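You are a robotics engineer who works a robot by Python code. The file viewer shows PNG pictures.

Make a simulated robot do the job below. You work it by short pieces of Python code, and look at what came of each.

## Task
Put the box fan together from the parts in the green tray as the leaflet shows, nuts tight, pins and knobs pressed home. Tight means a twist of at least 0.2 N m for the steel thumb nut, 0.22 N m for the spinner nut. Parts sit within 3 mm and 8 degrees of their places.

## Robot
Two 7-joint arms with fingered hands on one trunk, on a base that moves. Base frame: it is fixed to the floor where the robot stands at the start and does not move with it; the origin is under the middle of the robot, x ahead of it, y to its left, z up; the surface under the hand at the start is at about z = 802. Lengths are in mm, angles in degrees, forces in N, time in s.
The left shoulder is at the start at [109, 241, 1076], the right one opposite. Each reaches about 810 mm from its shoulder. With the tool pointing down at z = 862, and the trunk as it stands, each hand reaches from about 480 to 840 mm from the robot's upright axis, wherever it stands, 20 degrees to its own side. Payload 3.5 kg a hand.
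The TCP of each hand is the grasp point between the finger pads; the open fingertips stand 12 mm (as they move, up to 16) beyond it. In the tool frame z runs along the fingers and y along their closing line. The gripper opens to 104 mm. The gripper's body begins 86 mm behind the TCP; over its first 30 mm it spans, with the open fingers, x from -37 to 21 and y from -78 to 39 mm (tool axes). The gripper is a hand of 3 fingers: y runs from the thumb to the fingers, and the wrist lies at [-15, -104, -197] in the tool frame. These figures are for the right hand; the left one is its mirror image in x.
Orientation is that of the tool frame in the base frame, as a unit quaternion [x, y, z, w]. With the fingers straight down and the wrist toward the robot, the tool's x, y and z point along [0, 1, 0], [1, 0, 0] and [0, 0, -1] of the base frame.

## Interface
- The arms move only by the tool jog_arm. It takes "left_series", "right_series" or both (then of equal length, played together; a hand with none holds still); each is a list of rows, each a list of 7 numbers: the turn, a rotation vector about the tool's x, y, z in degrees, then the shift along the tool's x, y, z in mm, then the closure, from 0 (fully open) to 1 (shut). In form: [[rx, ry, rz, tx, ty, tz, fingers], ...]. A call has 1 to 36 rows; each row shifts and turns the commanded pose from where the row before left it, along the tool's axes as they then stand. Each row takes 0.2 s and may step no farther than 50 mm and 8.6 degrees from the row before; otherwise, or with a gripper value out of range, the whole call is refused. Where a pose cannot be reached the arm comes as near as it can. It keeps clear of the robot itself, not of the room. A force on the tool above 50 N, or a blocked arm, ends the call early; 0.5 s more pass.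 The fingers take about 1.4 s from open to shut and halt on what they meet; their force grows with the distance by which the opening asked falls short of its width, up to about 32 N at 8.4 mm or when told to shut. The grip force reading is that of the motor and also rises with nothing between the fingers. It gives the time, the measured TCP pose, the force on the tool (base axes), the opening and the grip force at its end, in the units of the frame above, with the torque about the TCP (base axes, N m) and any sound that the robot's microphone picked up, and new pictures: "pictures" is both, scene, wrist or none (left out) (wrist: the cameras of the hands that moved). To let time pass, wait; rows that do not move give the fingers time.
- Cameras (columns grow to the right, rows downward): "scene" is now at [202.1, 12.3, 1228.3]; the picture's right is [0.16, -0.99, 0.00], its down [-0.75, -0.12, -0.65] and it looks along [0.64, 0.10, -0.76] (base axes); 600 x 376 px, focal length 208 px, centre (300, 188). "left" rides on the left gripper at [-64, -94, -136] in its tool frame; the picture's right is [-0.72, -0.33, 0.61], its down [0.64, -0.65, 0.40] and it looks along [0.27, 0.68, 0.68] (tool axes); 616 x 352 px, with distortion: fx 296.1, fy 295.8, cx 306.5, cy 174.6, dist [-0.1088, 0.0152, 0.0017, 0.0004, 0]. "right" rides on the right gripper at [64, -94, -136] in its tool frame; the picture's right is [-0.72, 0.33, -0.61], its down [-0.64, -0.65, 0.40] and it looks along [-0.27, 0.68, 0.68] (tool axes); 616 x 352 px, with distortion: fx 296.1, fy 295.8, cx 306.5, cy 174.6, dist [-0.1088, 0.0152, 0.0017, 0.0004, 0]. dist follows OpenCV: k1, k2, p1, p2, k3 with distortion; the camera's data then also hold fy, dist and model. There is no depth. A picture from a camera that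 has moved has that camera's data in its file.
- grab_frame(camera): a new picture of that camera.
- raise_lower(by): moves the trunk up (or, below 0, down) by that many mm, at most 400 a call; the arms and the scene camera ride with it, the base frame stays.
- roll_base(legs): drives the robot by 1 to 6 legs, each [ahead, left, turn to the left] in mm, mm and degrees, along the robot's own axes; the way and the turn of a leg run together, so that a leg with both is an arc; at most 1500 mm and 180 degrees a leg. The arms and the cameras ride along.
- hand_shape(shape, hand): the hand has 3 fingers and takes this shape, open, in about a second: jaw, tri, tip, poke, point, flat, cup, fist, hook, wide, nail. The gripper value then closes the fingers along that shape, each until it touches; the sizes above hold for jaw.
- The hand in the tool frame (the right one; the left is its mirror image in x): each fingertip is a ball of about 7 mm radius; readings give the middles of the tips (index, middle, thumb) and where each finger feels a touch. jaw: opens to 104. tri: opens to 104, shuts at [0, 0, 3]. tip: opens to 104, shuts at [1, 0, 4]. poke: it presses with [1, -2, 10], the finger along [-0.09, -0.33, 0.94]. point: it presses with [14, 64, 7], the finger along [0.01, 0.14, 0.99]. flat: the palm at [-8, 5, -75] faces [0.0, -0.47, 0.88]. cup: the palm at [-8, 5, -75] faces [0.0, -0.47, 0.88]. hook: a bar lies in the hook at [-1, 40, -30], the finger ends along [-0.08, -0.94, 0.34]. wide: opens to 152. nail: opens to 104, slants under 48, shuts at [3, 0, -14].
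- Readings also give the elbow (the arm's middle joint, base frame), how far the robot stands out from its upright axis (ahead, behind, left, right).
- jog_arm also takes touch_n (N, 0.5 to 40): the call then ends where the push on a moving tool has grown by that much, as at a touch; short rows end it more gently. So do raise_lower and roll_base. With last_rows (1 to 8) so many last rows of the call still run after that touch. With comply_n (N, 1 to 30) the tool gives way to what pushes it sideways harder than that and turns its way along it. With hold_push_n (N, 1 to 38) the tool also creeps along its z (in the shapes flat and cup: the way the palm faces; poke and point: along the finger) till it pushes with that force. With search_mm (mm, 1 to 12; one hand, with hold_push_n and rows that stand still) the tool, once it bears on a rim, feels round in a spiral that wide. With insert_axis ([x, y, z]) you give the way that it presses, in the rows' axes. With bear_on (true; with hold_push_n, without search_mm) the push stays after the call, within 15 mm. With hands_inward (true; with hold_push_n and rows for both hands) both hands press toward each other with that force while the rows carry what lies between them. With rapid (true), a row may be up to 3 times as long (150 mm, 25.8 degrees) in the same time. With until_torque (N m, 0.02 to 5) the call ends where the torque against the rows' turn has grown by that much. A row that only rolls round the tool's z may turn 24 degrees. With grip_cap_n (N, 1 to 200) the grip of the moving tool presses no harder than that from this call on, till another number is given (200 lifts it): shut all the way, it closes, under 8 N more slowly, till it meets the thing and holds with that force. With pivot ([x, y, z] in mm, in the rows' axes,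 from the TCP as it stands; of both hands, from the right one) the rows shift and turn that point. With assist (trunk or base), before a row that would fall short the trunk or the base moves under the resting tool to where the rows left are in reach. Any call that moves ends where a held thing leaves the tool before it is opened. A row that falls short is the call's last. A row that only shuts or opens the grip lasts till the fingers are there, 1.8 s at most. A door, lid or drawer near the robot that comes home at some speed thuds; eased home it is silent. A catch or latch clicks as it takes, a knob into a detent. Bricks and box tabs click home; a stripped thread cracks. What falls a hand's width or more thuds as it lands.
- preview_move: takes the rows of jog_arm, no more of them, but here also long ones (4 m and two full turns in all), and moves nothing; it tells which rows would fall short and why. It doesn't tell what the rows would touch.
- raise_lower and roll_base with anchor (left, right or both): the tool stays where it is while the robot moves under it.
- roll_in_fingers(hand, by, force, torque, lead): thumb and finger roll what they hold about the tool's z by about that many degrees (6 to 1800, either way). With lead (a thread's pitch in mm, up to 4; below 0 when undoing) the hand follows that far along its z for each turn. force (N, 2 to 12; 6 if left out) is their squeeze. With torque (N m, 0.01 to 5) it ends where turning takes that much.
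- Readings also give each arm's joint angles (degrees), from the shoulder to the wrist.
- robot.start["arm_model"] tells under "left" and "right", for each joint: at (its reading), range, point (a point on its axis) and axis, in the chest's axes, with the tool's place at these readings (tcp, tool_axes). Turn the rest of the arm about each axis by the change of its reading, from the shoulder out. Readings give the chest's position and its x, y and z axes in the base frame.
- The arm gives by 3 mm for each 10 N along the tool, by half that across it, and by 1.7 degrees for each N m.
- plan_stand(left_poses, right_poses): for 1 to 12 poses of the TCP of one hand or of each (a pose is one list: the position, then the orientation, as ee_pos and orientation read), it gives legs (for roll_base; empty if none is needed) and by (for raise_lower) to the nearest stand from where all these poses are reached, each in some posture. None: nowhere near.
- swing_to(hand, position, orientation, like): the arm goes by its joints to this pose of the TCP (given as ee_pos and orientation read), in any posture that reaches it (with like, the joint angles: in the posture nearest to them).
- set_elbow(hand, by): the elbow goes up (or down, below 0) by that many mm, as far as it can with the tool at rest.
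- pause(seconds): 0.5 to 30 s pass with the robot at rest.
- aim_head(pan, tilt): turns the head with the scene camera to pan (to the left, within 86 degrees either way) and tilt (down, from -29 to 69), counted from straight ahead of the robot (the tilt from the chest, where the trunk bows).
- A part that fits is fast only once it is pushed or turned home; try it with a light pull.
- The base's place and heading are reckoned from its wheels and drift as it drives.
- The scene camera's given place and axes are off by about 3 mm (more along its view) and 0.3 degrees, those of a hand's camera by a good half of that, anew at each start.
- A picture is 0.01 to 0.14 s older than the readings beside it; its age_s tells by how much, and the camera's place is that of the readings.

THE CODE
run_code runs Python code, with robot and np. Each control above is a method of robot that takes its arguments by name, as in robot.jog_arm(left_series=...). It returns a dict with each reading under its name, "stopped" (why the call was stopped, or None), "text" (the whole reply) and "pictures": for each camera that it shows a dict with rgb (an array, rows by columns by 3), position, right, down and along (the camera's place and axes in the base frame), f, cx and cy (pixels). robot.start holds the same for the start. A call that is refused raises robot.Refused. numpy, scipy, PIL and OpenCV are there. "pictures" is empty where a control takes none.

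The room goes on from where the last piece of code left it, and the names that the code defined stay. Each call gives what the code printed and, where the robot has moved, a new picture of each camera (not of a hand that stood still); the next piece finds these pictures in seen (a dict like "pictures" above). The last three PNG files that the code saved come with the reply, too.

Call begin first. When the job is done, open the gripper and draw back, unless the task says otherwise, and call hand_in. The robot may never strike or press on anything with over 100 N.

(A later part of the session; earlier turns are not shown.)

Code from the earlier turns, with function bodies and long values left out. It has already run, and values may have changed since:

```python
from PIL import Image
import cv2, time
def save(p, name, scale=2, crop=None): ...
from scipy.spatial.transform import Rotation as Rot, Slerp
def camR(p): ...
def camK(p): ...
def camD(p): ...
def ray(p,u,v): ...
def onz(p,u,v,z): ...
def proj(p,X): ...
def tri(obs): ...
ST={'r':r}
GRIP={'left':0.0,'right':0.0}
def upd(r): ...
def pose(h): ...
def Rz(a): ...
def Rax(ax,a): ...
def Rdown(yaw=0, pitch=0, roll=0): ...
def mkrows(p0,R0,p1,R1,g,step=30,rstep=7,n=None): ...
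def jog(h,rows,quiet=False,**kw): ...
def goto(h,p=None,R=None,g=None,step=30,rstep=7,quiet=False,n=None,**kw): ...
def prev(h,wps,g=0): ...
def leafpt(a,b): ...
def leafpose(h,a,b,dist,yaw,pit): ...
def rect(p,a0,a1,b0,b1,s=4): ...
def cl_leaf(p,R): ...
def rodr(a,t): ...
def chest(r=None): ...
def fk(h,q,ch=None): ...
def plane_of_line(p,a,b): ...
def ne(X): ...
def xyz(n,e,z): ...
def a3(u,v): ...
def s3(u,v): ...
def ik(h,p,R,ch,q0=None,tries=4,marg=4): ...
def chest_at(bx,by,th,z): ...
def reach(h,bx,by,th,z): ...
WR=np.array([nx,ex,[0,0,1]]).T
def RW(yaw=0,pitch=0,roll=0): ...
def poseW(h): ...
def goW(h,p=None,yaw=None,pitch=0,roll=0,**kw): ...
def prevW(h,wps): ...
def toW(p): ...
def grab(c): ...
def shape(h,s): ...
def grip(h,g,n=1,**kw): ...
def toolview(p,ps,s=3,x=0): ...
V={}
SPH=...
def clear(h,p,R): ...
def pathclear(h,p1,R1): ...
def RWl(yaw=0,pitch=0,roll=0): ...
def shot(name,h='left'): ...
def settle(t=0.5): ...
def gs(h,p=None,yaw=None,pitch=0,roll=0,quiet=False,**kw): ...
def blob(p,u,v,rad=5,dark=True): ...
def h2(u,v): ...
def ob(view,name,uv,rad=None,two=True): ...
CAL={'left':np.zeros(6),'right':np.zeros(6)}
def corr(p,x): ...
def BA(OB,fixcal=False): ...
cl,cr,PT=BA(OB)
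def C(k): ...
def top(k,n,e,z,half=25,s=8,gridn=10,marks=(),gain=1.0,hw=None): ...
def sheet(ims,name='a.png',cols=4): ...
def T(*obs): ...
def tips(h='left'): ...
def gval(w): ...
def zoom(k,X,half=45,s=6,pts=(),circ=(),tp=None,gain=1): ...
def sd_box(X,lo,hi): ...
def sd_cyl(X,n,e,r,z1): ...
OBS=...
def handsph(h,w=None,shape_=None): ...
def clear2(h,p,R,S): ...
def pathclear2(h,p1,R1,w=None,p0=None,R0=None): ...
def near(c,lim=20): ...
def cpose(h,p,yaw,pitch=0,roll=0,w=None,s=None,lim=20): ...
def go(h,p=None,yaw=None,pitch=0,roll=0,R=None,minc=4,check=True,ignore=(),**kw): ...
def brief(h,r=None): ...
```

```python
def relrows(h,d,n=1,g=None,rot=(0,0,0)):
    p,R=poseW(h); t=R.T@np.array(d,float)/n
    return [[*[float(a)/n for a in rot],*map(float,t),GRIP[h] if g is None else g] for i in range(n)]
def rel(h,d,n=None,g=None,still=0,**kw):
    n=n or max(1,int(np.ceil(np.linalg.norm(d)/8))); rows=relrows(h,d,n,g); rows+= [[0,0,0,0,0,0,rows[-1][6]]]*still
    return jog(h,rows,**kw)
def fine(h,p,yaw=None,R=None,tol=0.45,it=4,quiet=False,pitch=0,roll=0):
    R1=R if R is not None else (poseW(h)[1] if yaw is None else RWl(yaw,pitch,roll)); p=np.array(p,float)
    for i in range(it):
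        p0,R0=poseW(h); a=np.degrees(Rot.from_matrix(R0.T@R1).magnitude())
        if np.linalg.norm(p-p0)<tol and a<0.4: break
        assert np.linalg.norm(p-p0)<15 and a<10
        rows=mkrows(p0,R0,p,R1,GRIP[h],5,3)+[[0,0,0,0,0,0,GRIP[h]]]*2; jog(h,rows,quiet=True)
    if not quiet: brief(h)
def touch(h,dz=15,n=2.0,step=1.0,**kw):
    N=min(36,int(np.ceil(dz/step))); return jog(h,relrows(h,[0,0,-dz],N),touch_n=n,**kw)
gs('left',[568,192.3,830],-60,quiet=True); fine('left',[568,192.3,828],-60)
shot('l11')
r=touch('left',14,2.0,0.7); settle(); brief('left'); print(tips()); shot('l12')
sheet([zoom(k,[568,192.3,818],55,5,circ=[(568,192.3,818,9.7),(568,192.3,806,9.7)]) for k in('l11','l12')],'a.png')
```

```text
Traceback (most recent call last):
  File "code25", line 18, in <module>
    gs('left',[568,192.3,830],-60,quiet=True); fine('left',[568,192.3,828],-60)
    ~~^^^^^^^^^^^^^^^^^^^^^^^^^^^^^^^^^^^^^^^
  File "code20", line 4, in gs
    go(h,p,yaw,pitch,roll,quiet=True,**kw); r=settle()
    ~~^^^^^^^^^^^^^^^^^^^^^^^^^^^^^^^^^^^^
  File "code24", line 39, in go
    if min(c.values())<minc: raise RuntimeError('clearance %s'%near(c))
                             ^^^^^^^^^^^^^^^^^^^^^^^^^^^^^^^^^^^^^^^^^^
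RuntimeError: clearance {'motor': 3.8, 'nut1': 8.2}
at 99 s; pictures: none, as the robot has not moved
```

```python
for y in(-60,-70,-80,-90): print(y,cpose('left',[568,192.3,818],y))
gs('left',[568,192.3,845],-80,quiet=True)
gs('left',[568,192.3,830],-80,quiet=True); fine('left',[568,192.3,828],-80)
shot('l11')
r=touch('left',14,2.0,0.7); settle(); brief('left'); print(tips()); shot('l12')
sheet([zoom(k,[568,192.3,818],55,5,circ=[(568,192.3,818,9.7),(568,192.3,806,9.7)]) for k in('l11','l12')],'a.png')
```

```text
-60 {'nut1': 2.4, 'motor': 2.4}
-70 {'nut1': 7.0, 'motor': 9.3}
-80 {'nut1': 12.2, 'motor': 16.5, 'spin': 17.9}
-90 {'spin': 14.7, 'nut1': 17.6}
L [567.8 190.7 827. ] yaw -80.0 z [-0.  0.] Fm [-0.   0.1 -0.3] T [-0.01 -0.01 -0.03] w 32.1 gf 0.0
L [568.  191.1 815.9] yaw -80.0 z [-0.  0.] F [0.  0.5 0.1] T [-0.01 -0.01 -0.01] w 35.9 gf 0.0 STOP stopped in row 19 (left hand): the force on the tool changed by as much as was asked; the commanded pose now lies on the row's line, as far along as the tool got
    stopped in row 19 (left hand): the force on the tool changed by as much as was asked; the commanded pose now lies on the row's line, as far along as the tool got
L [568.  191.3 816. ] yaw -80.0 z [-0.  0.] Fm [0.  0.1 0. ] T [-0.02 -0.02 -0.03] w 34.9 gf 0.1
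[[572.74 166.16 812.75]
 [576.32 196.45 862.61]
 [563.42 216.   814.15]]
at 109 s; pictures: scene, left, a.png
```

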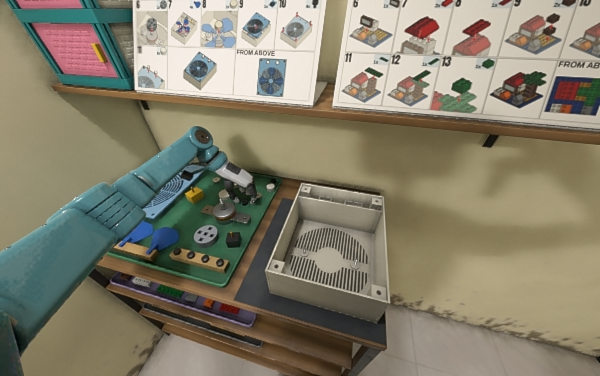

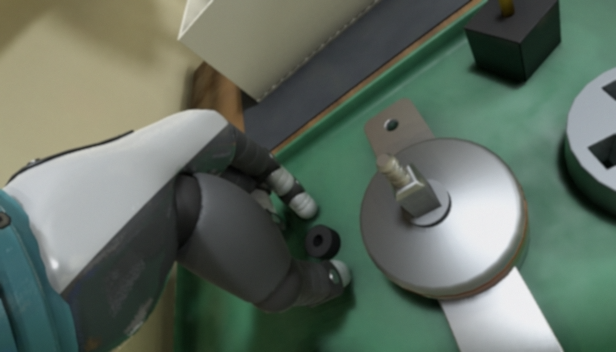

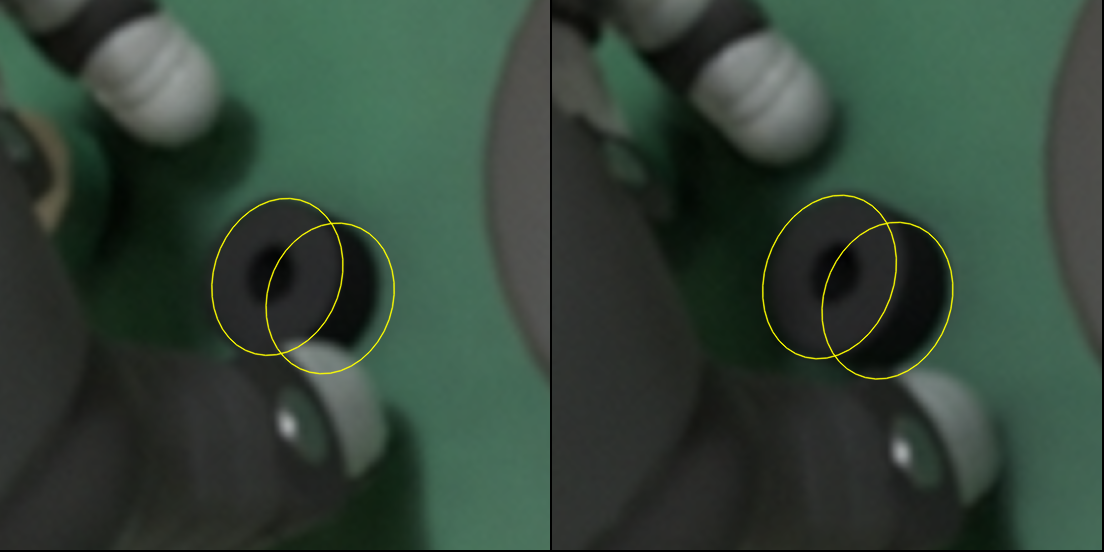

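```python
rel('left',[0,0.3,1.8],still=1)
r=grip('left',1.0,grip_cap_n=8); r=grip('left',1.0,n=3); print(r['left_fingertips']); shot('l13')
rel('left',[0,0,24],n=4,still=3); shot('l14')
L=[]
for d in ([0.3,0,0],[-0.3,0,0],[0,0.3,0],[0,-0.3,0],[0,0,0.3],[0,0,-0.3],[1,0,0],[1,0,0],[-1,0,0],[-1,0,0]):
    rel('left',d,still=3,quiet=True); p=shot('tmp'); L.append(p); print(d,poseW('left')[0],p['position'],blob(p,*proj(C(p),PT['mR'])[0],7))
sheet([zoom(k,V[k]['tcp'][0]+[0,0,0],55,5,circ=[(*(V[k]['tcp'][0]+[0,0,0]),9.7),(*(V[k]['tcp'][0]+[0,0,-11.5]),9.7)],gain=1.5) for k in('l13','l14')],'a.png')
```

```text
L [567.6 191.3 818.4] yaw -80.1 z [-0.  0.] F [-0.2  1.   0. ] T [ 0.03 -0.01 -0.01] w 34.9 gf 0.0
L [567.7 191.5 818.8] yaw -80.0 z [-0.  0.] Fm [-0.   0.   0.2] T [ 0.05 -0.01  0.02] w 13.5 gf 7.9
    left_touch: [[-0.3, 7.8, 4.1], -, [-1.1, -9.8, 4.9]]
L [567.8 190.8 818.4] yaw -80.0 z [-0.  0.] Fm [-0.2  0.8  1.3] T [ 0.05 -0.02 -0.02] w 13.5 gf 7.7
    left_touch: [[-0.2, 8.3, 3.9], -, [-1.4, -10.1, 4.6]]
[[0.8, 13.3, 3.9], [8.2, -3.5, -58.2], [-0.2, -14.8, 3.5]]
L [568.3 191.5 843.4] yaw -80.0 z [0. 0.] Fm [-0.1  0.1 -0.2] T [-0.01 -0.02  0.01] w 12.3 gf 7.7
    left_touch: [[-0.3, 4.1, 4.8], -, [2.7, -13.1, 9.8]]
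[0.3, 0, 0] [567.84 188.26 842.8 ] [488.81 270.91 977.5 ] (np.float64(410.6330956192694), np.float64(147.15834667442874))
[-0.3, 0, 0] [567.84 188.26 842.7 ] [488.81 270.91 977.4 ] (np.float64(410.53654202325174), np.float64(147.08766963741644))
[0, 0.3, 0] [569.   191.26 840.7 ] [489.54 272.13 978.1 ] (np.float64(409.4361328499961), np.float64(146.11307043398722))
[0, -0.3, 0] [569.02 191.17 840.7 ] [489.65 272.05 978.1 ] (np.float64(409.5396014307614), np.float64(146.135170879798))
[0, 0, 0.3] [569.02 191.17 840.7 ] [489.65 272.05 978.1 ] (np.float64(409.5330611809596), np.float64(146.14295109552194))
[0, 0, -0.3] [569.02 191.17 840.7 ] [489.65 272.05 978.1 ] (np.float64(409.5396438184965), np.float64(146.15409296289175))
[1, 0, 0] [568.55 190.28 841.4 ] [488.   271.59 977.9 ] (np.float64(410.54888942539844), np.float64(147.131096088846))
[1, 0, 0] [571.12 189.97 843.1 ] [490.78 271.92 978.2 ] (np.float64(412.91130121832504), np.float64(145.06311100622435))
[-1, 0, 0] [568.95 190.95 842.  ] [489.99 273.82 977.5 ] (np.float64(411.0795696234205), np.float64(146.01485674965593))
[-1, 0, 0] [568.23 190.34 841.9 ] [488.22 272.13 978.4 ] (np.float64(409.86166728847985), np.float64(147.09979411073806))
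at 124 s; pictures: scene, left, a.png
```

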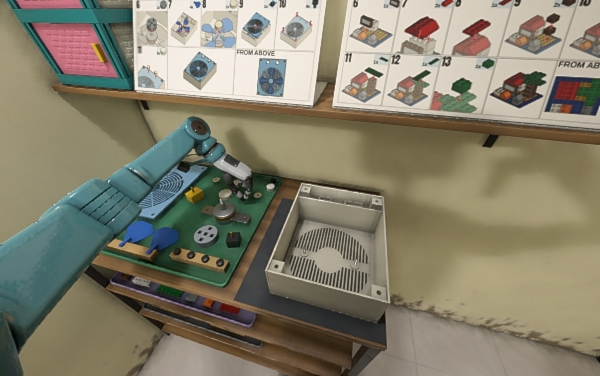

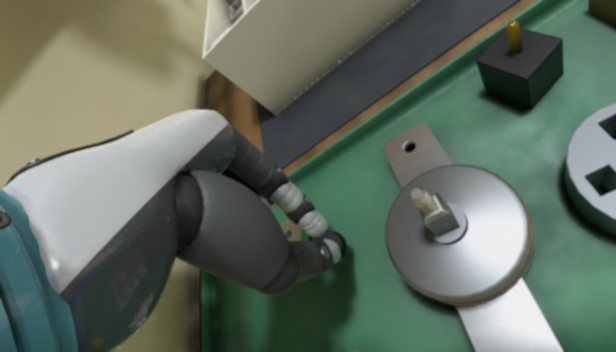

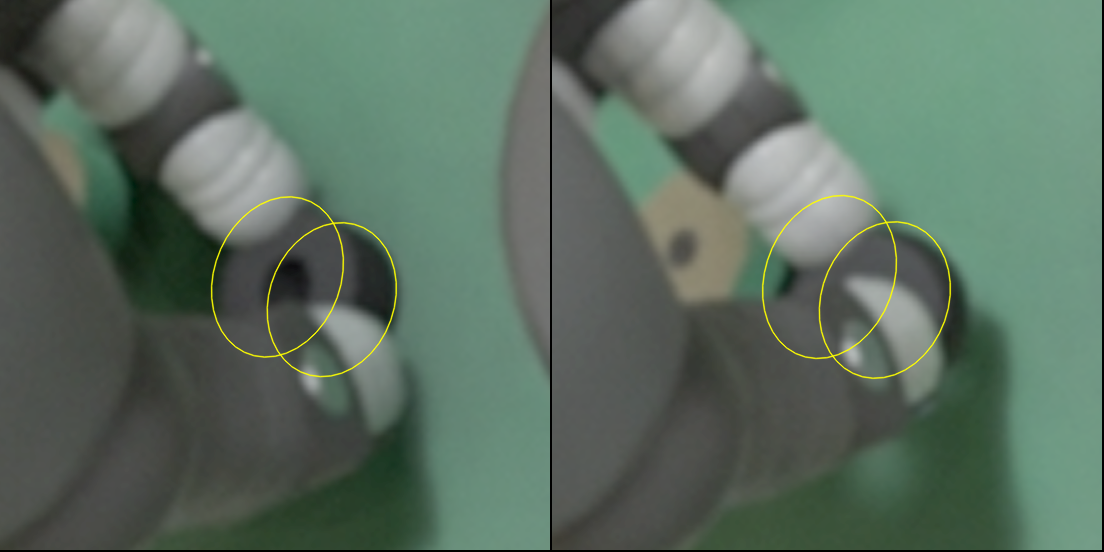

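```python
settle(); brief('left'); print(ST['r']['left_fingertips']); shot('l15'); V['s1']=grab('scene')
p=poseW('left')[0]
sheet([zoom('l15',p,55,5,gain=1.5,tp=tips()[[0,2]]),zoom('s1',p,22,12.5,gain=1.5,tp=tips()[[0,2]])],'a.png')
```

```text
L [568.3 190.2 841.9] yaw -80.0 z [0. 0.] Fm [-0.3 -0.1  0. ] T [-0.    0.02  0.02] w 6.4 gf 8.1
    left_touch: [[0.2, 3.9, 4.7], -, [3.9, -12.7, 11.1]]
[[-1.3, 7.1, 3.7], [7.5, -2.0, -59.3], [-0.1, -11.6, 3.0]]
at 124 s; pictures: scene, a.png
```

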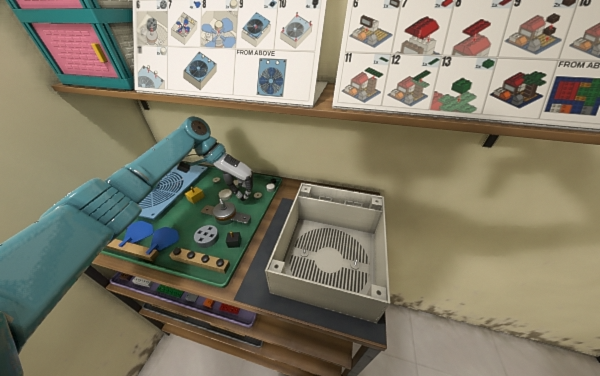

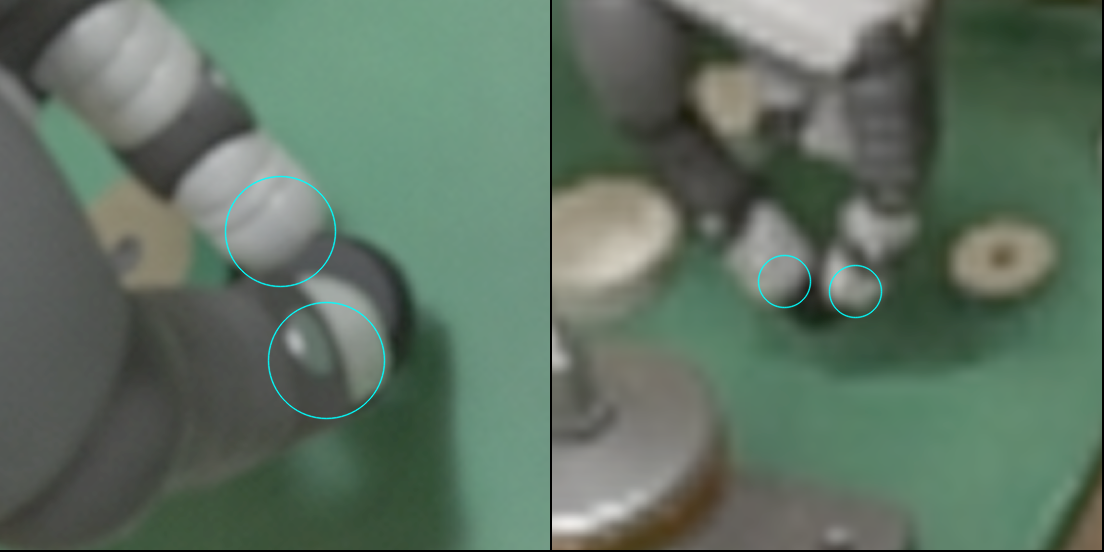

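```python
rel('left',[0,0,-10],quiet=True)
r=touch('left',14,1.5,0.6); settle(); brief('left'); shot('l16')
jog('left',[[0,0,0,0,0,0,g] for g in np.linspace(0.93,0.66,10)]); settle(); shot('l17')
rel('left',[0,0,20],still=2); shot('l18')
sheet([zoom(k,[568,192,815],55,5,gain=1.5) for k in('l16','l17','l18')],'a.png')
```

```text
L [568.6 189.6 824.6] yaw -80.1 z [-0.  0.] F [-0.1 -0.   0.3] T [ 0.04 -0.   -0.04] w 8.6 gf 7.7 STOP stopped in row 17 (left hand): the force on the tool changed by as much as was asked; the commanded pose now lies on the row's line, as far along as the tool got
    left_touch: [[-0.4, 3.8, 4.6], -, [4.5, -11.6, 9.4]] | stopped in row 17 (left hand): the force on the tool changed by as much as was asked; the commanded pose now lies on the row's line, as far along as the tool got
L [568.6 189.6 824.7] yaw -80.0 z [-0.  0.] Fm [0.4 0.1 0.8] T [-0.    0.02 -0.03] w 8.6 gf 8.0
    left_touch: [[0.3, 4.0, 4.7], -, [3.9, -10.9, 10.6]]
L [568.7 189.6 824.5] yaw -80.0 z [-0.  0.] Fm [0.1 0.1 0.3] T [-0.03  0.01  0.01] w 37.0 gf 0.0
L [568.9 189.3 845. ] yaw -80.0 z [-0.  0.] Fm [ 0.4  0.3 -0.1] T [ 0.   -0.01 -0.01] w 36.8 gf 0.1
at 134 s; pictures: scene, left, a.png
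```

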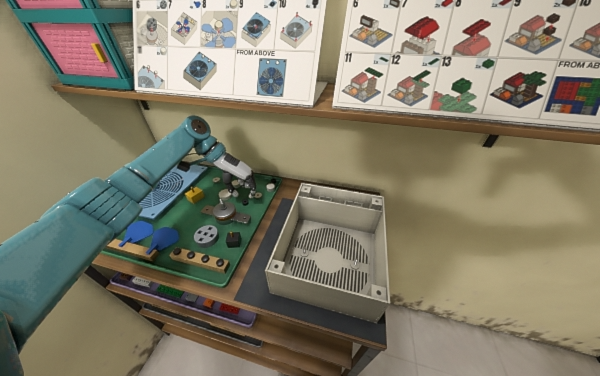

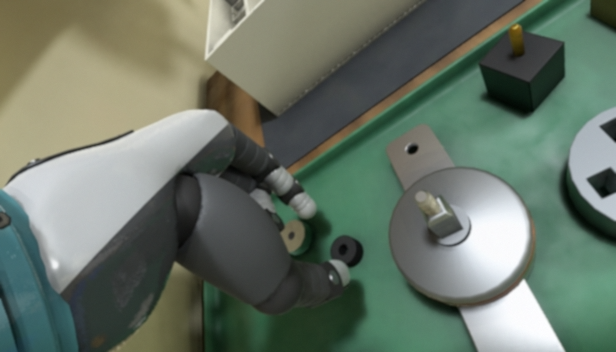

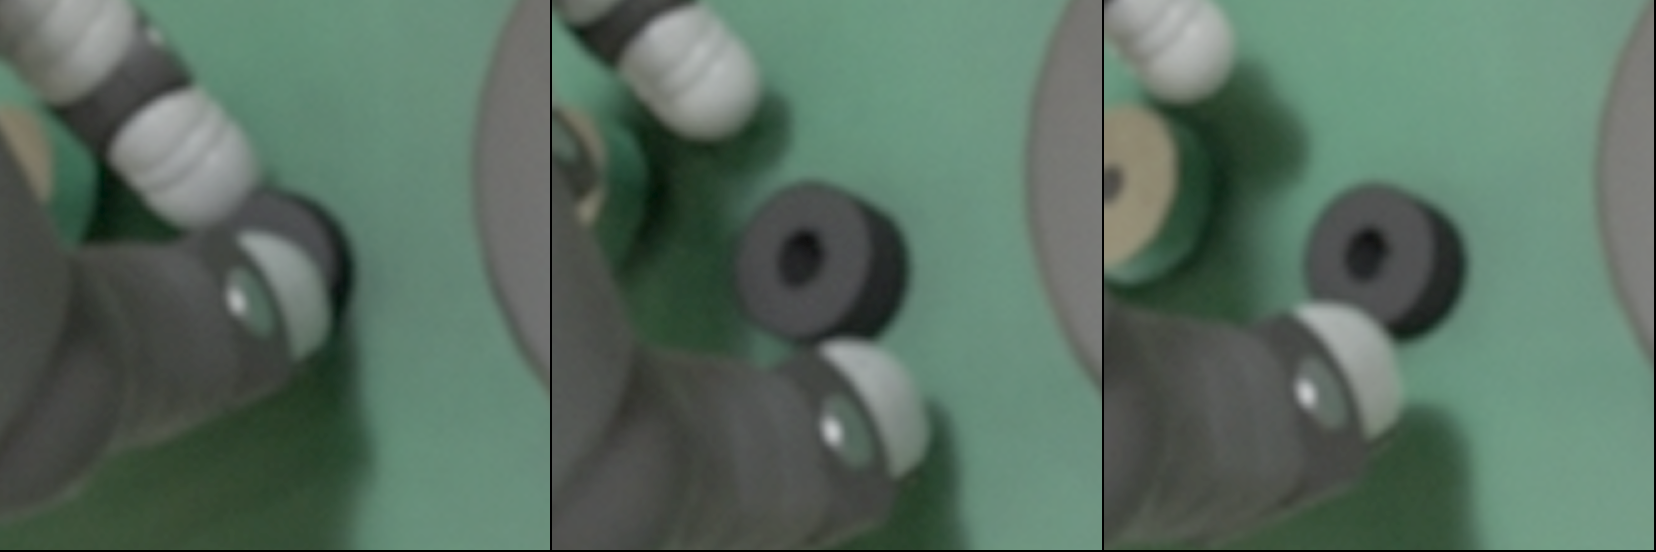

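```python
_hs=handsph
def handsph(h,w=None,shape_=None):
    r=ST['r']; w=r[h+'_grip_width'] if w is None else w; s=shape_ or r[h+'_shape']; k=w/2+7.5
    if s!='nail': return _hs(h,w,shape_)
    S=[(*c,rad) for c,rad in SPH[:6]]
    def cap(a,b,r0,r1,n=4): 
        for t in np.linspace(0,1,n): S.append((*(np.array(a)*(1-t)+np.array(b)*t),r0*(1-t)+r1*t))
    cap((-2,k,-14),(-2,k+15,-12),7.5,7.5,3); cap((-2,k+15,-12),(-3,.6*k+36,-33),7.5,9,3); cap((-3,.6*k+36,-33),(-3,28,-75),9,11)
    cap((9,-4,-47),(9,3,-33),7.5,8,2); cap((9,3,-33),(10,25,-34),8,9,3)
    cap((-2,-k,-14),(-2,-k-25,-15),8,9,3); cap((-2,-k-25,-15),(0,-.5*k-35,-52),9,12); cap((0,-.5*k-35,-52),(0,-35,-88),12,16,3); cap((0,-10,-100),(5,-50,-115),28,26,3)
    S=np.array(S,float)
    if h=='right': S[:,0]*=-1
    return S
def circfit(k,c,z,rad,half=None,s=6,sign=1,search=4):
    # centre of a dark hole/blob in the top view
    half=half or rad+search+2; p=C(k); E,N=np.meshgrid(c[1]+half-np.arange(int(2*half*s))/s,c[0]+half-np.arange(int(2*half*s))/s)
    g=top(k,c[0],c[1],z,half,s,0).astype(np.float32).mean(2) if not isinstance(k,str) else top(V[k],c[0],c[1],z,half,s,0).astype(np.float32).mean(2)
    yy,xx=np.mgrid[-int((rad+1.5)*s):int((rad+1.5)*s)+1,-int((rad+1.5)*s):int((rad+1.5)*s)+1]; d=np.hypot(xx,yy)/s
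    ker=((d>rad)&(d<rad+1.5))/((d>rad)&(d<rad+1.5)).sum()-((d<=rad)&(d>rad-1.5))/((d<=rad)&(d>rad-1.5)).sum()
    f=sign*cv2.filter2D(g,-1,ker.astype(np.float32)); f[np.hypot(N-c[0],E-c[1])>search]=-1e9; i=np.unravel_index(f.argmax(),f.shape); return np.array([N[i],E[i]])
for k in('l17','l18'): print(circfit(k,(568,191),816.5,3.3))
rel('left',[0,0,12],quiet=True)
shape('left','nail'); grip('left',0.70); settle(); print(ST['r']['left_fingertips']); shot('l19'); print(circfit('l19',(568,191),816.5,3.3))
print(cpose('left',[569,191,801],-83))
sheet([top(k,568,191,816.5,20,8,gain=1.5) for k in('l17','l18','l19')],'a.png')
```

```text
[570.13 188.97]
[568.3  189.13]
L [568.6 190.6 856.5] yaw -79.9 z [0. 0.] Fm [-0.1  0.1  0.1] T [ 0.04  0.03 -0.02] w 32.3 gf 0.0
[[-2.1, 23.4, -13.3], [9.9, -5.0, -46.9], [-1.7, -24.0, -14.5]]
[568.3  190.13]
{'spin': 8.5, 'nut1': 9.9, 'motor': 17.6}
at 138 s; pictures: scene, left, a.png
```

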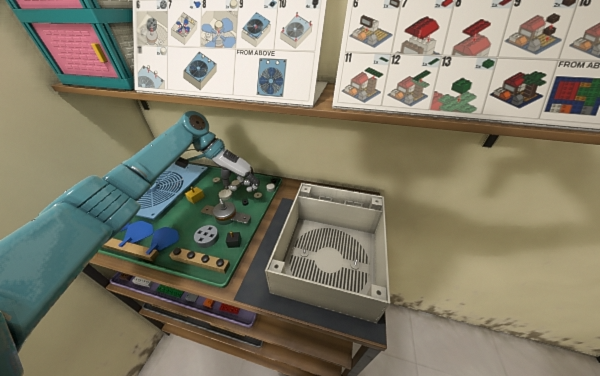

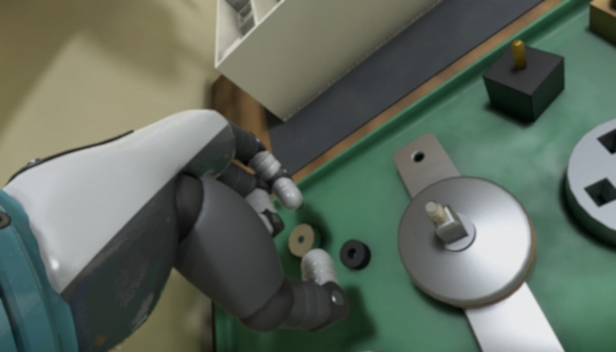

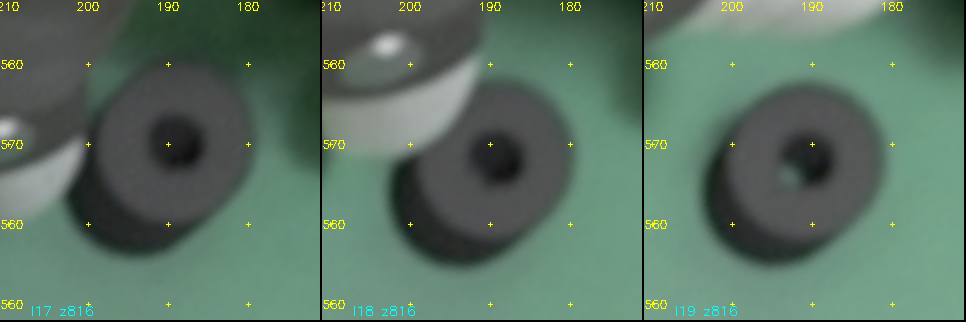

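```python
ts=[];Rs=[]
for k,p in list(V.items())+[('x',p) for p in L]:
    if p.get('hand')=='left' and 'tcp' in p:
        P,R=p['tcp']; ts.append(R.T@(p['position']-P)); Rs.append(R.T@camR(p))
ts=np.array(ts); Rm=Rot.from_matrix(Rs).mean(); print(ts.mean(0),ts.std(0),np.degrees((Rm.inv()*Rot.from_matrix(Rs)).as_rotvec()).std(0))
MOUNT={'left':(ts.mean(0),Rm.as_matrix())}
print(Rm.as_matrix().T.round(4))
print(np.array([p['tcp'][0] for p in L])); print(np.array([p['position']-p['tcp'][1]@ts.mean(0) for p in L])); print(np.degrees([Rot.from_matrix(RWl(-80).T@p['tcp'][1]).as_rotvec() for p in L])); print(np.degrees([Rot.from_matrix(RWl(-80).T@camR(p)@MOUNT['left'][1].T).as_rotvec() for p in L]))
```

```text
[ -64.24  -94.32 -135.95] [0.72 0.68 0.92] [0.07 0.11 0.07]
[[-0.72 -0.33  0.61]
 [ 0.64 -0.65  0.4 ]
 [ 0.27  0.68  0.68]]
[[567.84 188.26 842.8 ]
 [567.84 188.26 842.7 ]
 [569.   191.26 840.7 ]
 [569.02 191.17 840.7 ]
 [569.02 191.17 840.7 ]
 [569.02 191.17 840.7 ]
 [568.55 190.28 841.4 ]
 [571.12 189.97 843.1 ]
 [568.95 190.95 842.  ]
 [568.23 190.34 841.9 ]]
[[568.49 189.21 841.55]
 [568.49 189.21 841.45]
 [569.21 190.43 842.15]
 [569.33 190.35 842.15]
 [569.33 190.35 842.15]
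 [569.33 190.35 842.15]
 [567.68 189.9  841.95]
 [569.98 190.28 841.93]
 [569.67 192.12 841.55]
 [567.9  190.44 842.45]]
[[ 0.    0.   -0.03]
 [ 0.    0.   -0.03]
 [ 0.    0.   -0.03]
 [ 0.    0.   -0.03]
 [ 0.    0.   -0.03]
 [ 0.    0.   -0.03]
 [ 0.    0.   -0.03]
 [ 0.12 -0.11  0.09]
 [ 0.    0.   -0.03]
 [ 0.    0.   -0.03]]
[[ 0.15  0.01  0.02]
 [ 0.15  0.01  0.01]
 [ 0.08 -0.07  0.04]
 [ 0.08 -0.07  0.05]
 [ 0.08 -0.07  0.04]
 [ 0.08 -0.07  0.04]
 [-0.05  0.05 -0.03]
 [ 0.03  0.02 -0.04]
 [ 0.09 -0.06 -0.14]
 [ 0.02 -0.   -0.07]]
at 138 s; pictures: none, as the robot has not moved
```

```python
MOUNT['left']=(np.array([-64.2,-94.3,-136.0]),MOUNT['left'][1]); Mx=np.diag([-1,1,1.])
MOUNT['right']=(Mx@MOUNT['left'][0],Mx@MOUNT['left'][1]@Mx)
EST={}
def measW(h): r=ST['r']; return WR.T@np.array(r[h+'_ee_pos'],float), WR.T@Rot.from_quat(r[h+'_orientation']).as_matrix()
def est_reset(h): p,R=measW(h); EST[h]=dict(p=p,R=R,var=0.6,last=p.copy(),lastc=None)
def fuse(h,z,var):
    E=EST[h]; d=z-E['p']
    if np.abs(d).max()>3*np.sqrt(E['var']+var)+0.3: E['p']=z.copy(); E['var']=var; return
    k=E['var']/(E['var']+var); E['p']=E['p']+k*d; E['var']*=1-k
def upd(r,moved=None):
    ST['r']=r
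    for h in('left','right'):
        p,R=measW(h); E=EST[h]; E['R']=R
        if np.abs(p-E['last']).max()>0.35:
            if moved!=h: E['var']+=0.15
            fuse(h,p,0.55)
        E['last']=p
    return r
for h in('left','right'): est_reset(h)
def poseW(h): return EST[h]['p'].copy(),EST[h]['R'].copy()
def pose(h): p,R=poseW(h); return WR@p,WR@R
def jog(h,rows,quiet=False,**kw):
    r=robot.jog_arm(**{h+'_series':rows},**kw); GRIP[h]=rows[-1][6]; E=EST[h]; p,R=poseW(h); dist=0
    for row in rows:
        p=p+R@np.array(row[3:6]); R=R@Rot.from_rotvec(np.radians(row[:3])).as_matrix(); dist+=np.linalg.norm(row[3:6])+1.5*np.linalg.norm(row[:3])
    if r['stopped'] or any(k in kw for k in('hold_push_n','comply_n','pivot','assist')): ST['r']=r; est_reset(h)
    else:
        E['p']=p; E['var']+=(0.05 if dist>0 else 0)+(0.008*dist)**2
    upd(r,h)
    if not quiet: brief(h)
    return r
def shot(name,h='left'):
    p=grab(h); t,Rm=MOUNT[h]; E=EST[h]; z=p['position']-E['R']@t
    if E['lastc'] is None or np.abs(z-E['lastc']).max()>0.35: fuse(h,z,0.35)
    E['lastc']=z; P,R=poseW(h); Rc=Rot.from_matrix([R@Rm,camR(p)]).mean().as_matrix()
    p['position']=P+R@t; p['right'],p['down'],p['along']=Rc.T; p['tcp']=(P,R); p['hand']=h; p['tips']=tips(h); V[name]=p; return p
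def brief(h,r=None):
    r=ST['r']; p,R=poseW(h); mf=r.get(h+'_mean force')
    print(h[0].upper(),np.round(p,1),'yaw %.1f'%np.degrees(np.arctan2(R[1,1],R[0,1])),'z',np.round(R[:2,2],2),*(('Fm',np.round(WR.T@np.array(mf),1)) if mf is not None else ('F',np.round(WR.T@np.array(r[h+'_contact_force']),1))),'T',WR.T@np.array(r[h+'_wrist_torque']),'w',r[h+'_grip_width'],'gf',r[h+'_grip_force'],*(('STOP',r['stopped'][:75]) if r['stopped'] else ()))
    extra=[l for l in r['text'].split('\n') if l!=r['stopped'] and not any(l.startswith(k) for k in ('time_s','left_ee','left_ori','left_cont','left_wrist','left_grip','left_shape','left_fingertips','left_joint a','left_elbow','right_ee','right_ori','right_cont','right_wrist','right_grip','right_shape','right_fingertips','right_joint a','right_elbow','trunk travel','robot x','stands out','chest ','head pan','left joints allow','right joints allow','left_mean','right_mean'))]
    if extra: print('   ',' | '.join(extra))
def gs(h,p=None,yaw=None,pitch=0,roll=0,quiet=False,**kw):
    go(h,p,yaw,pitch,roll,quiet=True,**kw); r=settle()
    if not quiet: brief(h)
    return r
def over(c,off,yaw,z):
    # TCP position so that the tool point off=(x,y) lies over c
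    d=RWl(yaw)@np.array([off[0],off[1],0]); return np.array([c[0]-d[0],c[1]-d[1],z])
gs('left',over((568.5,189.6),(-2.5,-0.3),-83,830),-83); shot('l20'); c=circfit('l20',(568.5,189.6),816.5,3.3); print(c)
gs('left',over(c,(-2.5,-0.3),-83,815),-83); shot('l21'); print(circfit('l21',c,816.5,3.3))
sheet([zoom(k,[*c,815],55,5,gain=1.5,tp=V[k]['tips'][[0,2]]) for k in('l20','l21')],'a.png')
```

```text
L [570.2 189.1 829.4] yaw -83.0 z [-0.  0.] Fm [ 0.1 -0.1 -0.2] T [-0.    0.02  0.01] w 31.8 gf 0.0
[571.63 190.9 ]
L [574.1 191.  815. ] yaw -83.0 z [-0.  0.] Fm [-0.3  0.  -0.3] T [-0.03  0.04  0.  ] w 31.8 gf 0.0
[569.43 189.87]
at 140 s; pictures: scene, left, a.png
```

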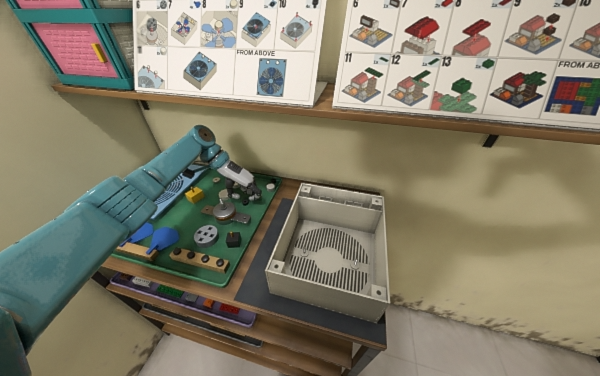

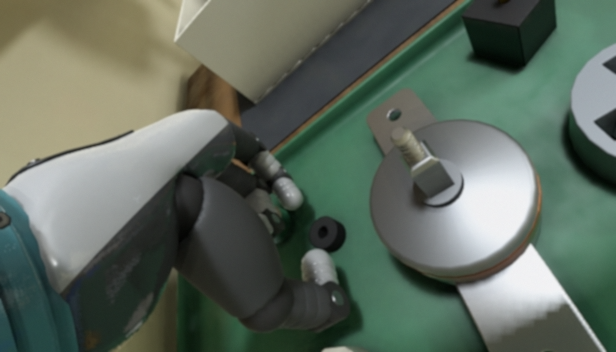

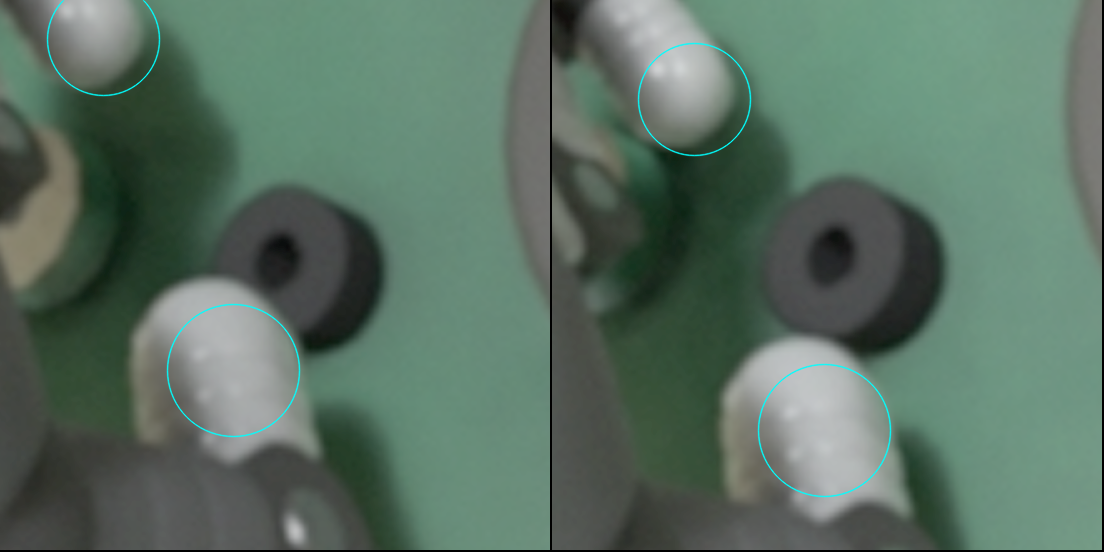

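```python
gs('left',over((569.3,189.7),(-2.3,-0.3),-83,806),-83)
r=jog('left',[[0,0,0,0,0,0,GRIP['left']]]*8,hold_push_n=3); print(tips()); shot('l22')
r=jog('left',[[0,0,0,0,0,0,1.0]]*4,hold_push_n=3,grip_cap_n=5); print(r['left_fingertips']); shot('l23')
rel('left',[0,0,24],n=3,still=3); shot('l24'); print(ST['r']['left_fingertips'])
sheet([zoom(k,V[k]['tcp'][0]+[0,0,12],55,5,gain=1.5) for k in('l22','l23','l24')],'a.png')
```

```text
L [571.7 189.7 806.1] yaw -82.8 z [ 0.   -0.01] Fm [-0.3 -0.2  0.1] T [-0.02  0.01  0.01] w 31.8 gf 0.1
L [572.6 190.  797.1] yaw -82.8 z [ 0.   -0.01] Fm [ 0.2 -0.   0.3] T [ 0.05 -0.   -0.01] w 31.7 gf 0.1
    left_touch: [[-6.4, 18.8, -6.8], -, [0.3, -24.1, -6.9]]
[[573.46 166.62 810.59]
 [581.78 196.56 843.96]
 [567.94 213.71 811.41]]
L [571.8 189.3 796.9] yaw -82.8 z [ 0.   -0.01] Fm [ 0.2 -0.7  2.9] T [-0.02  0.04  0.04] w 16.2 gf 5.0
    left_touch: [[-2.9, 11.0, -9.5], -, [-1.9, -10.1, -14.3]]
[[-3.1, 13.4, -13.9], [8.6, -5.0, -49.1], [-1.8, -16.4, -15.5]]
L [572.5 189.1 819.6] yaw -82.8 z [ 0.   -0.01] Fm [ 0.4 -0.  -0.2] T [-0.02  0.02  0.  ] w 13.3 gf 4.7
    left_touch: [[-2.5, 8.1, -11.6], -, [-2.2, -10.7, -12.9]]
[[-2.7, 12.6, -12.5], [8.3, -3.7, -55.3], [-3.7, -16.4, -15.1]]
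at 146 s; pictures: scene, left, a.png
```

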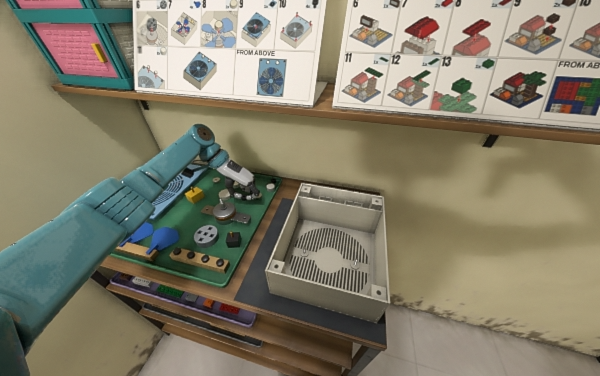

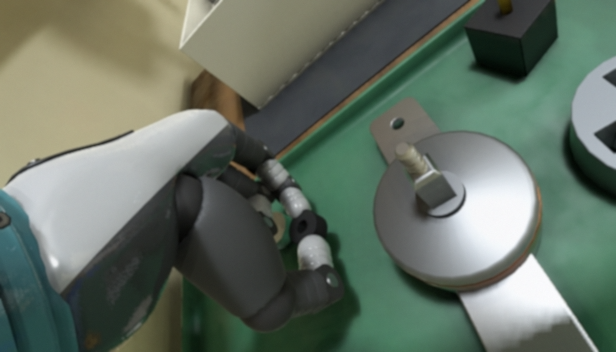

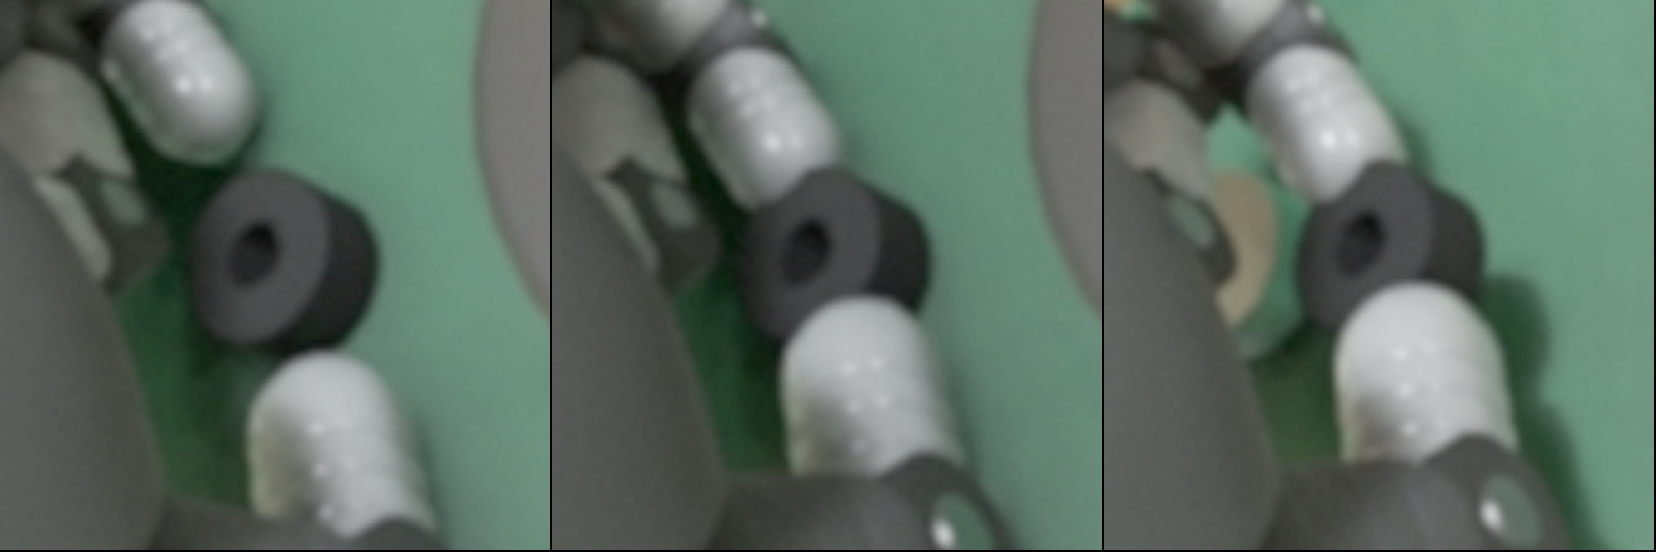

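```python
def inhand(k,c,tilt=(0,0),rads=(),half=45,s=6,gain=1.5,extra=()):
    # draw circles (radius, dz along the part's axis) of a held part; c in tool frame
    P,R=V[k]['tcp']; p=C(k); Rt=Rot.from_rotvec(np.radians([tilt[0],tilt[1],0])).as_matrix(); X=P+R@np.array(c,float)
    im=zoom(k,X,half,s,gain=gain,pts=extra); u,v=proj(p,X)[0]; a=np.linspace(0,2*np.pi,40)
    for rad,dz in rads:
        Q=X+(np.stack([rad*np.cos(a),rad*np.sin(a),dz+0*a],1))@(R@Rt).T
        cv2.polylines(im,[np.round((proj(p,Q)-[u-half,v-half])*s*16).astype(np.int32)],True,(255,255,0),1,cv2.LINE_AA,4)
    return im
def intool(k,u,v,z):
    P,R=V[k]['tcp']; o,d=ray(C(k),u,v); o=R.T@(o-P); d=R.T@d; return o+d*(z-o[2])/d[2]
def via(h,*wps,**kw):
    for w in wps: go(h,*w,quiet=True,**kw)
    settle(); brief(h)
STUD={'R':np.array([440,-168.5]),'L':np.array([440,-40.5])}
via('left',([570,192,858],-80),([566,270,858],-65),([500,300,862],-60),([480,280,935],-50),([450,50,940],-40),([440,-160,935],-30))
shot('l25')
gs('left',[442,-167,870],-20); shot('l26')
RG=[(9.7,0),(3.4,0),(9.7,11.3)]
sheet([inhand('l23',(-2.3,-1,-19),(0,0),RG),inhand('l25',(-2.3,-1,-19),(0,0),RG),inhand('l26',(-2.3,-1,-19),(0,0),RG)],'a.png')
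```

```text
L [ 440.7 -159.9  935.3] yaw -30.0 z [ 0.   -0.01] Fm [ 0.1 -0.4 -0.3] T [-0.01  0.03  0.  ] w 13.2 gf 4.7
    left_touch: [[-2.1, 8.2, -11.9], -, [-2.9, -10.0, -13.1]]
L [ 442.7 -167.7  869.4] yaw -20.2 z [ 0. -0.] Fm [-0.  -0.1 -0.1] T [-0.03  0.02  0.01] w 13.6 gf 5.3
    left_touch: [[-1.5, 8.2, -11.5], -, [-2.2, -9.7, -13.1]]
at 156 s; pictures: scene, left, a.png
```

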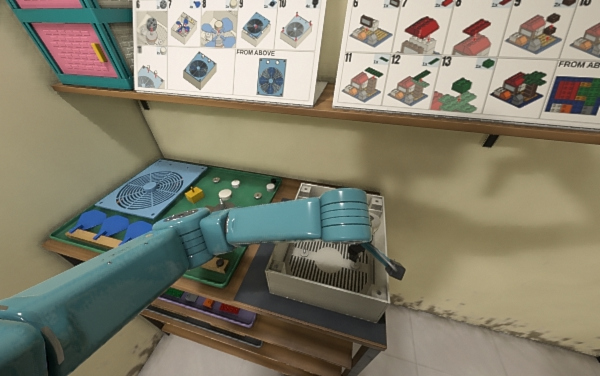

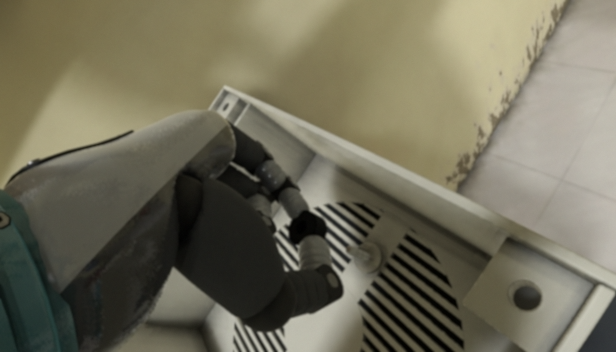

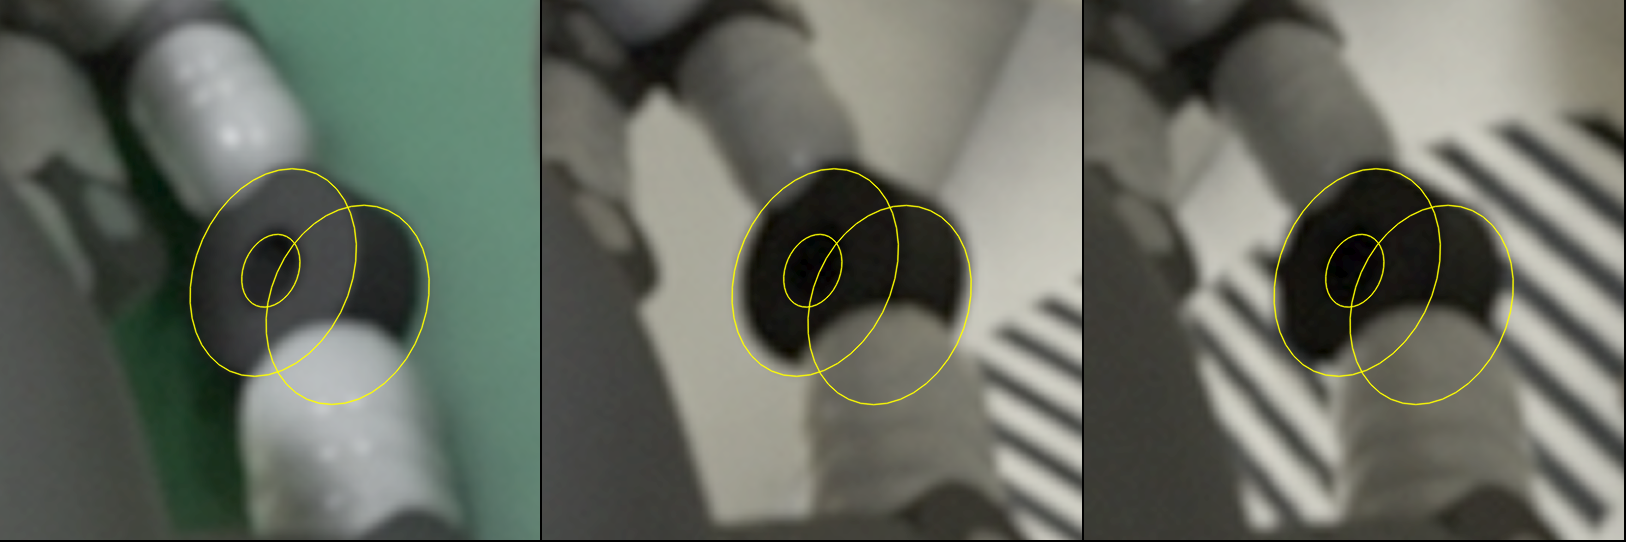

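```python
def studov(k,c,z0=811,z1=838,half=30,s=6,gain=1.2): return zoom(k,[*c,(z0+z1)/2],half,s,circ=[(*c,z0,12),(*c,z0,2.7),(*c,z1,2.7)],gain=gain)
gs('left',[450,-140,865],-20,quiet=True); shot('l27')
sheet([studov(k,STUD['R']) for k in('l1','l2','l3','l4','l5','l25','l26','l27')],'a.png',4)
```

```text
at 157 s; pictures: scene, left, a.png
```

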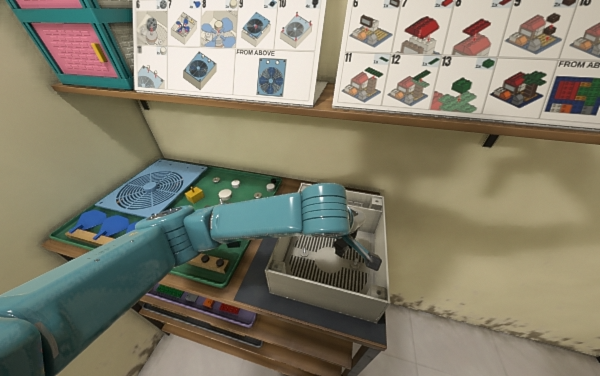

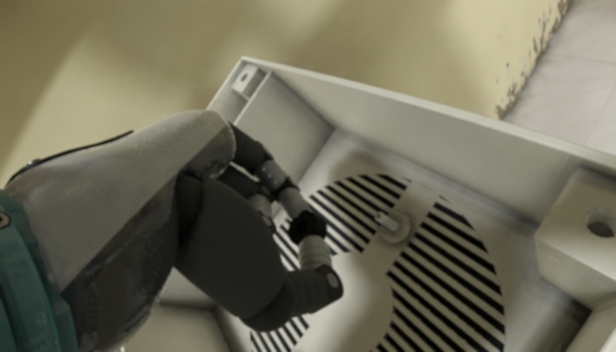

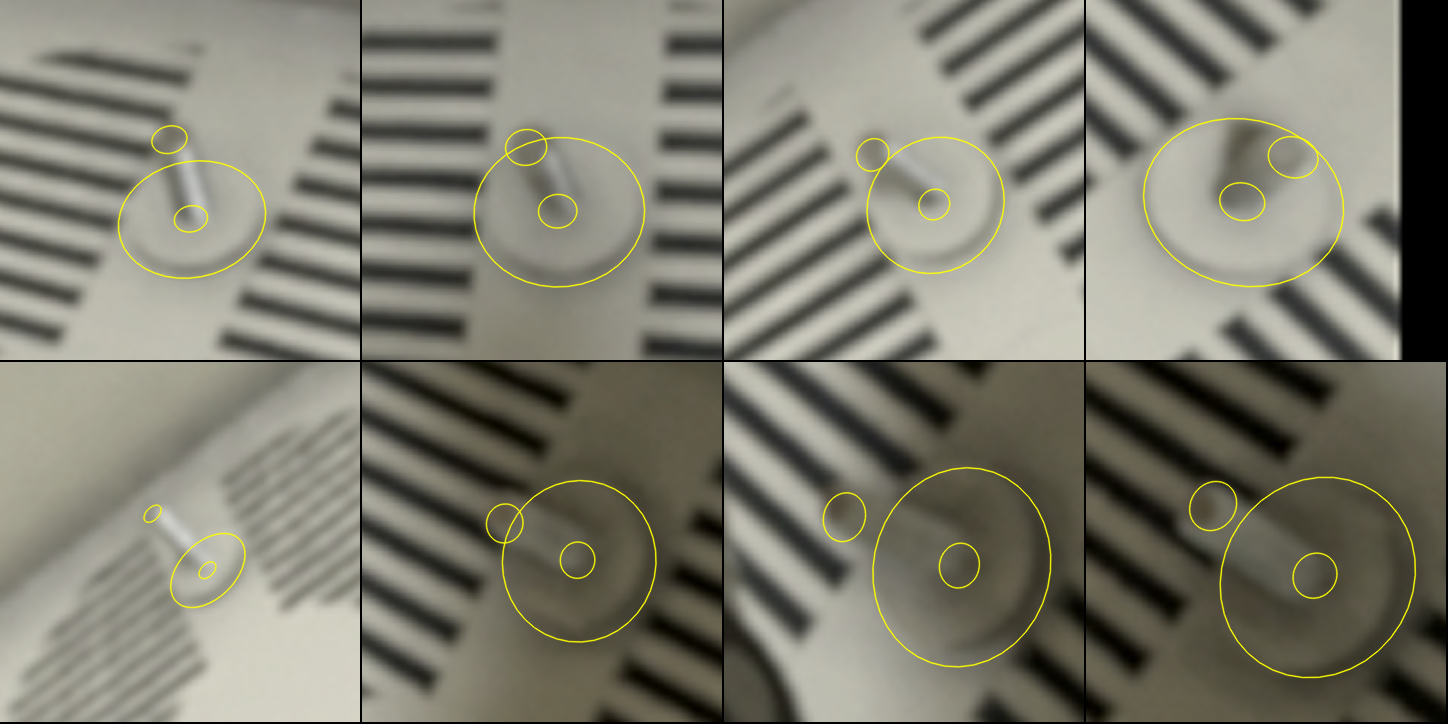

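```python
STUD['R']=np.array([440.3,-168.8]); STUD['L']=np.array([440.2,-40.6])
gs('left',over(STUD['R'],(-2.3,-1.3),-20,846),-20,quiet=True)
gs('left',over(STUD['R'],(-2.3,-1.3),-20,836),-20); shot('l28')
r=touch('left',14,1.5,0.5); settle(); brief('left'); shot('l29')
sheet([zoom(k,[*STUD['R'],838],45,6,circ=[(*STUD['R'],813,12),(*STUD['R'],838,3)],gain=2) for k in('l28','l29')],'a.png',4)
```

```text
L [ 441.6 -167.6  835.8] yaw -20.3 z [-0.  0.] Fm [0.3 0.  0.1] T [0.   0.   0.02] w 13.9 gf 5.7
    left_touch: [[-1.7, 7.7, -12.0], -, [-1.9, -9.9, -12.2]]
L [ 440.1 -165.1  829.5] yaw -20.3 z [-0.  0.] F [ 0.3 -1.2  1.1] T [-0.01 -0.   -0.01] w 13.9 gf 5.1 STOP stopped in row 16 (left hand): the force on the tool changed by as much as 
    left_touch: [[-0.4, 7.9, -12.5], -, [-2.4, -11.0, -12.5]]
L [ 440.1 -165.1  829.5] yaw -20.3 z [-0.  0.] Fm [-0.3  0.2  0.4] T [ 0.02 -0.02 -0.01] w 13.9 gf 5.1
    left_touch: [[-1.0, 8.1, -12.0], -, [-2.2, -10.0, -12.7]]
at 163 s; pictures: scene, left, a.png
```

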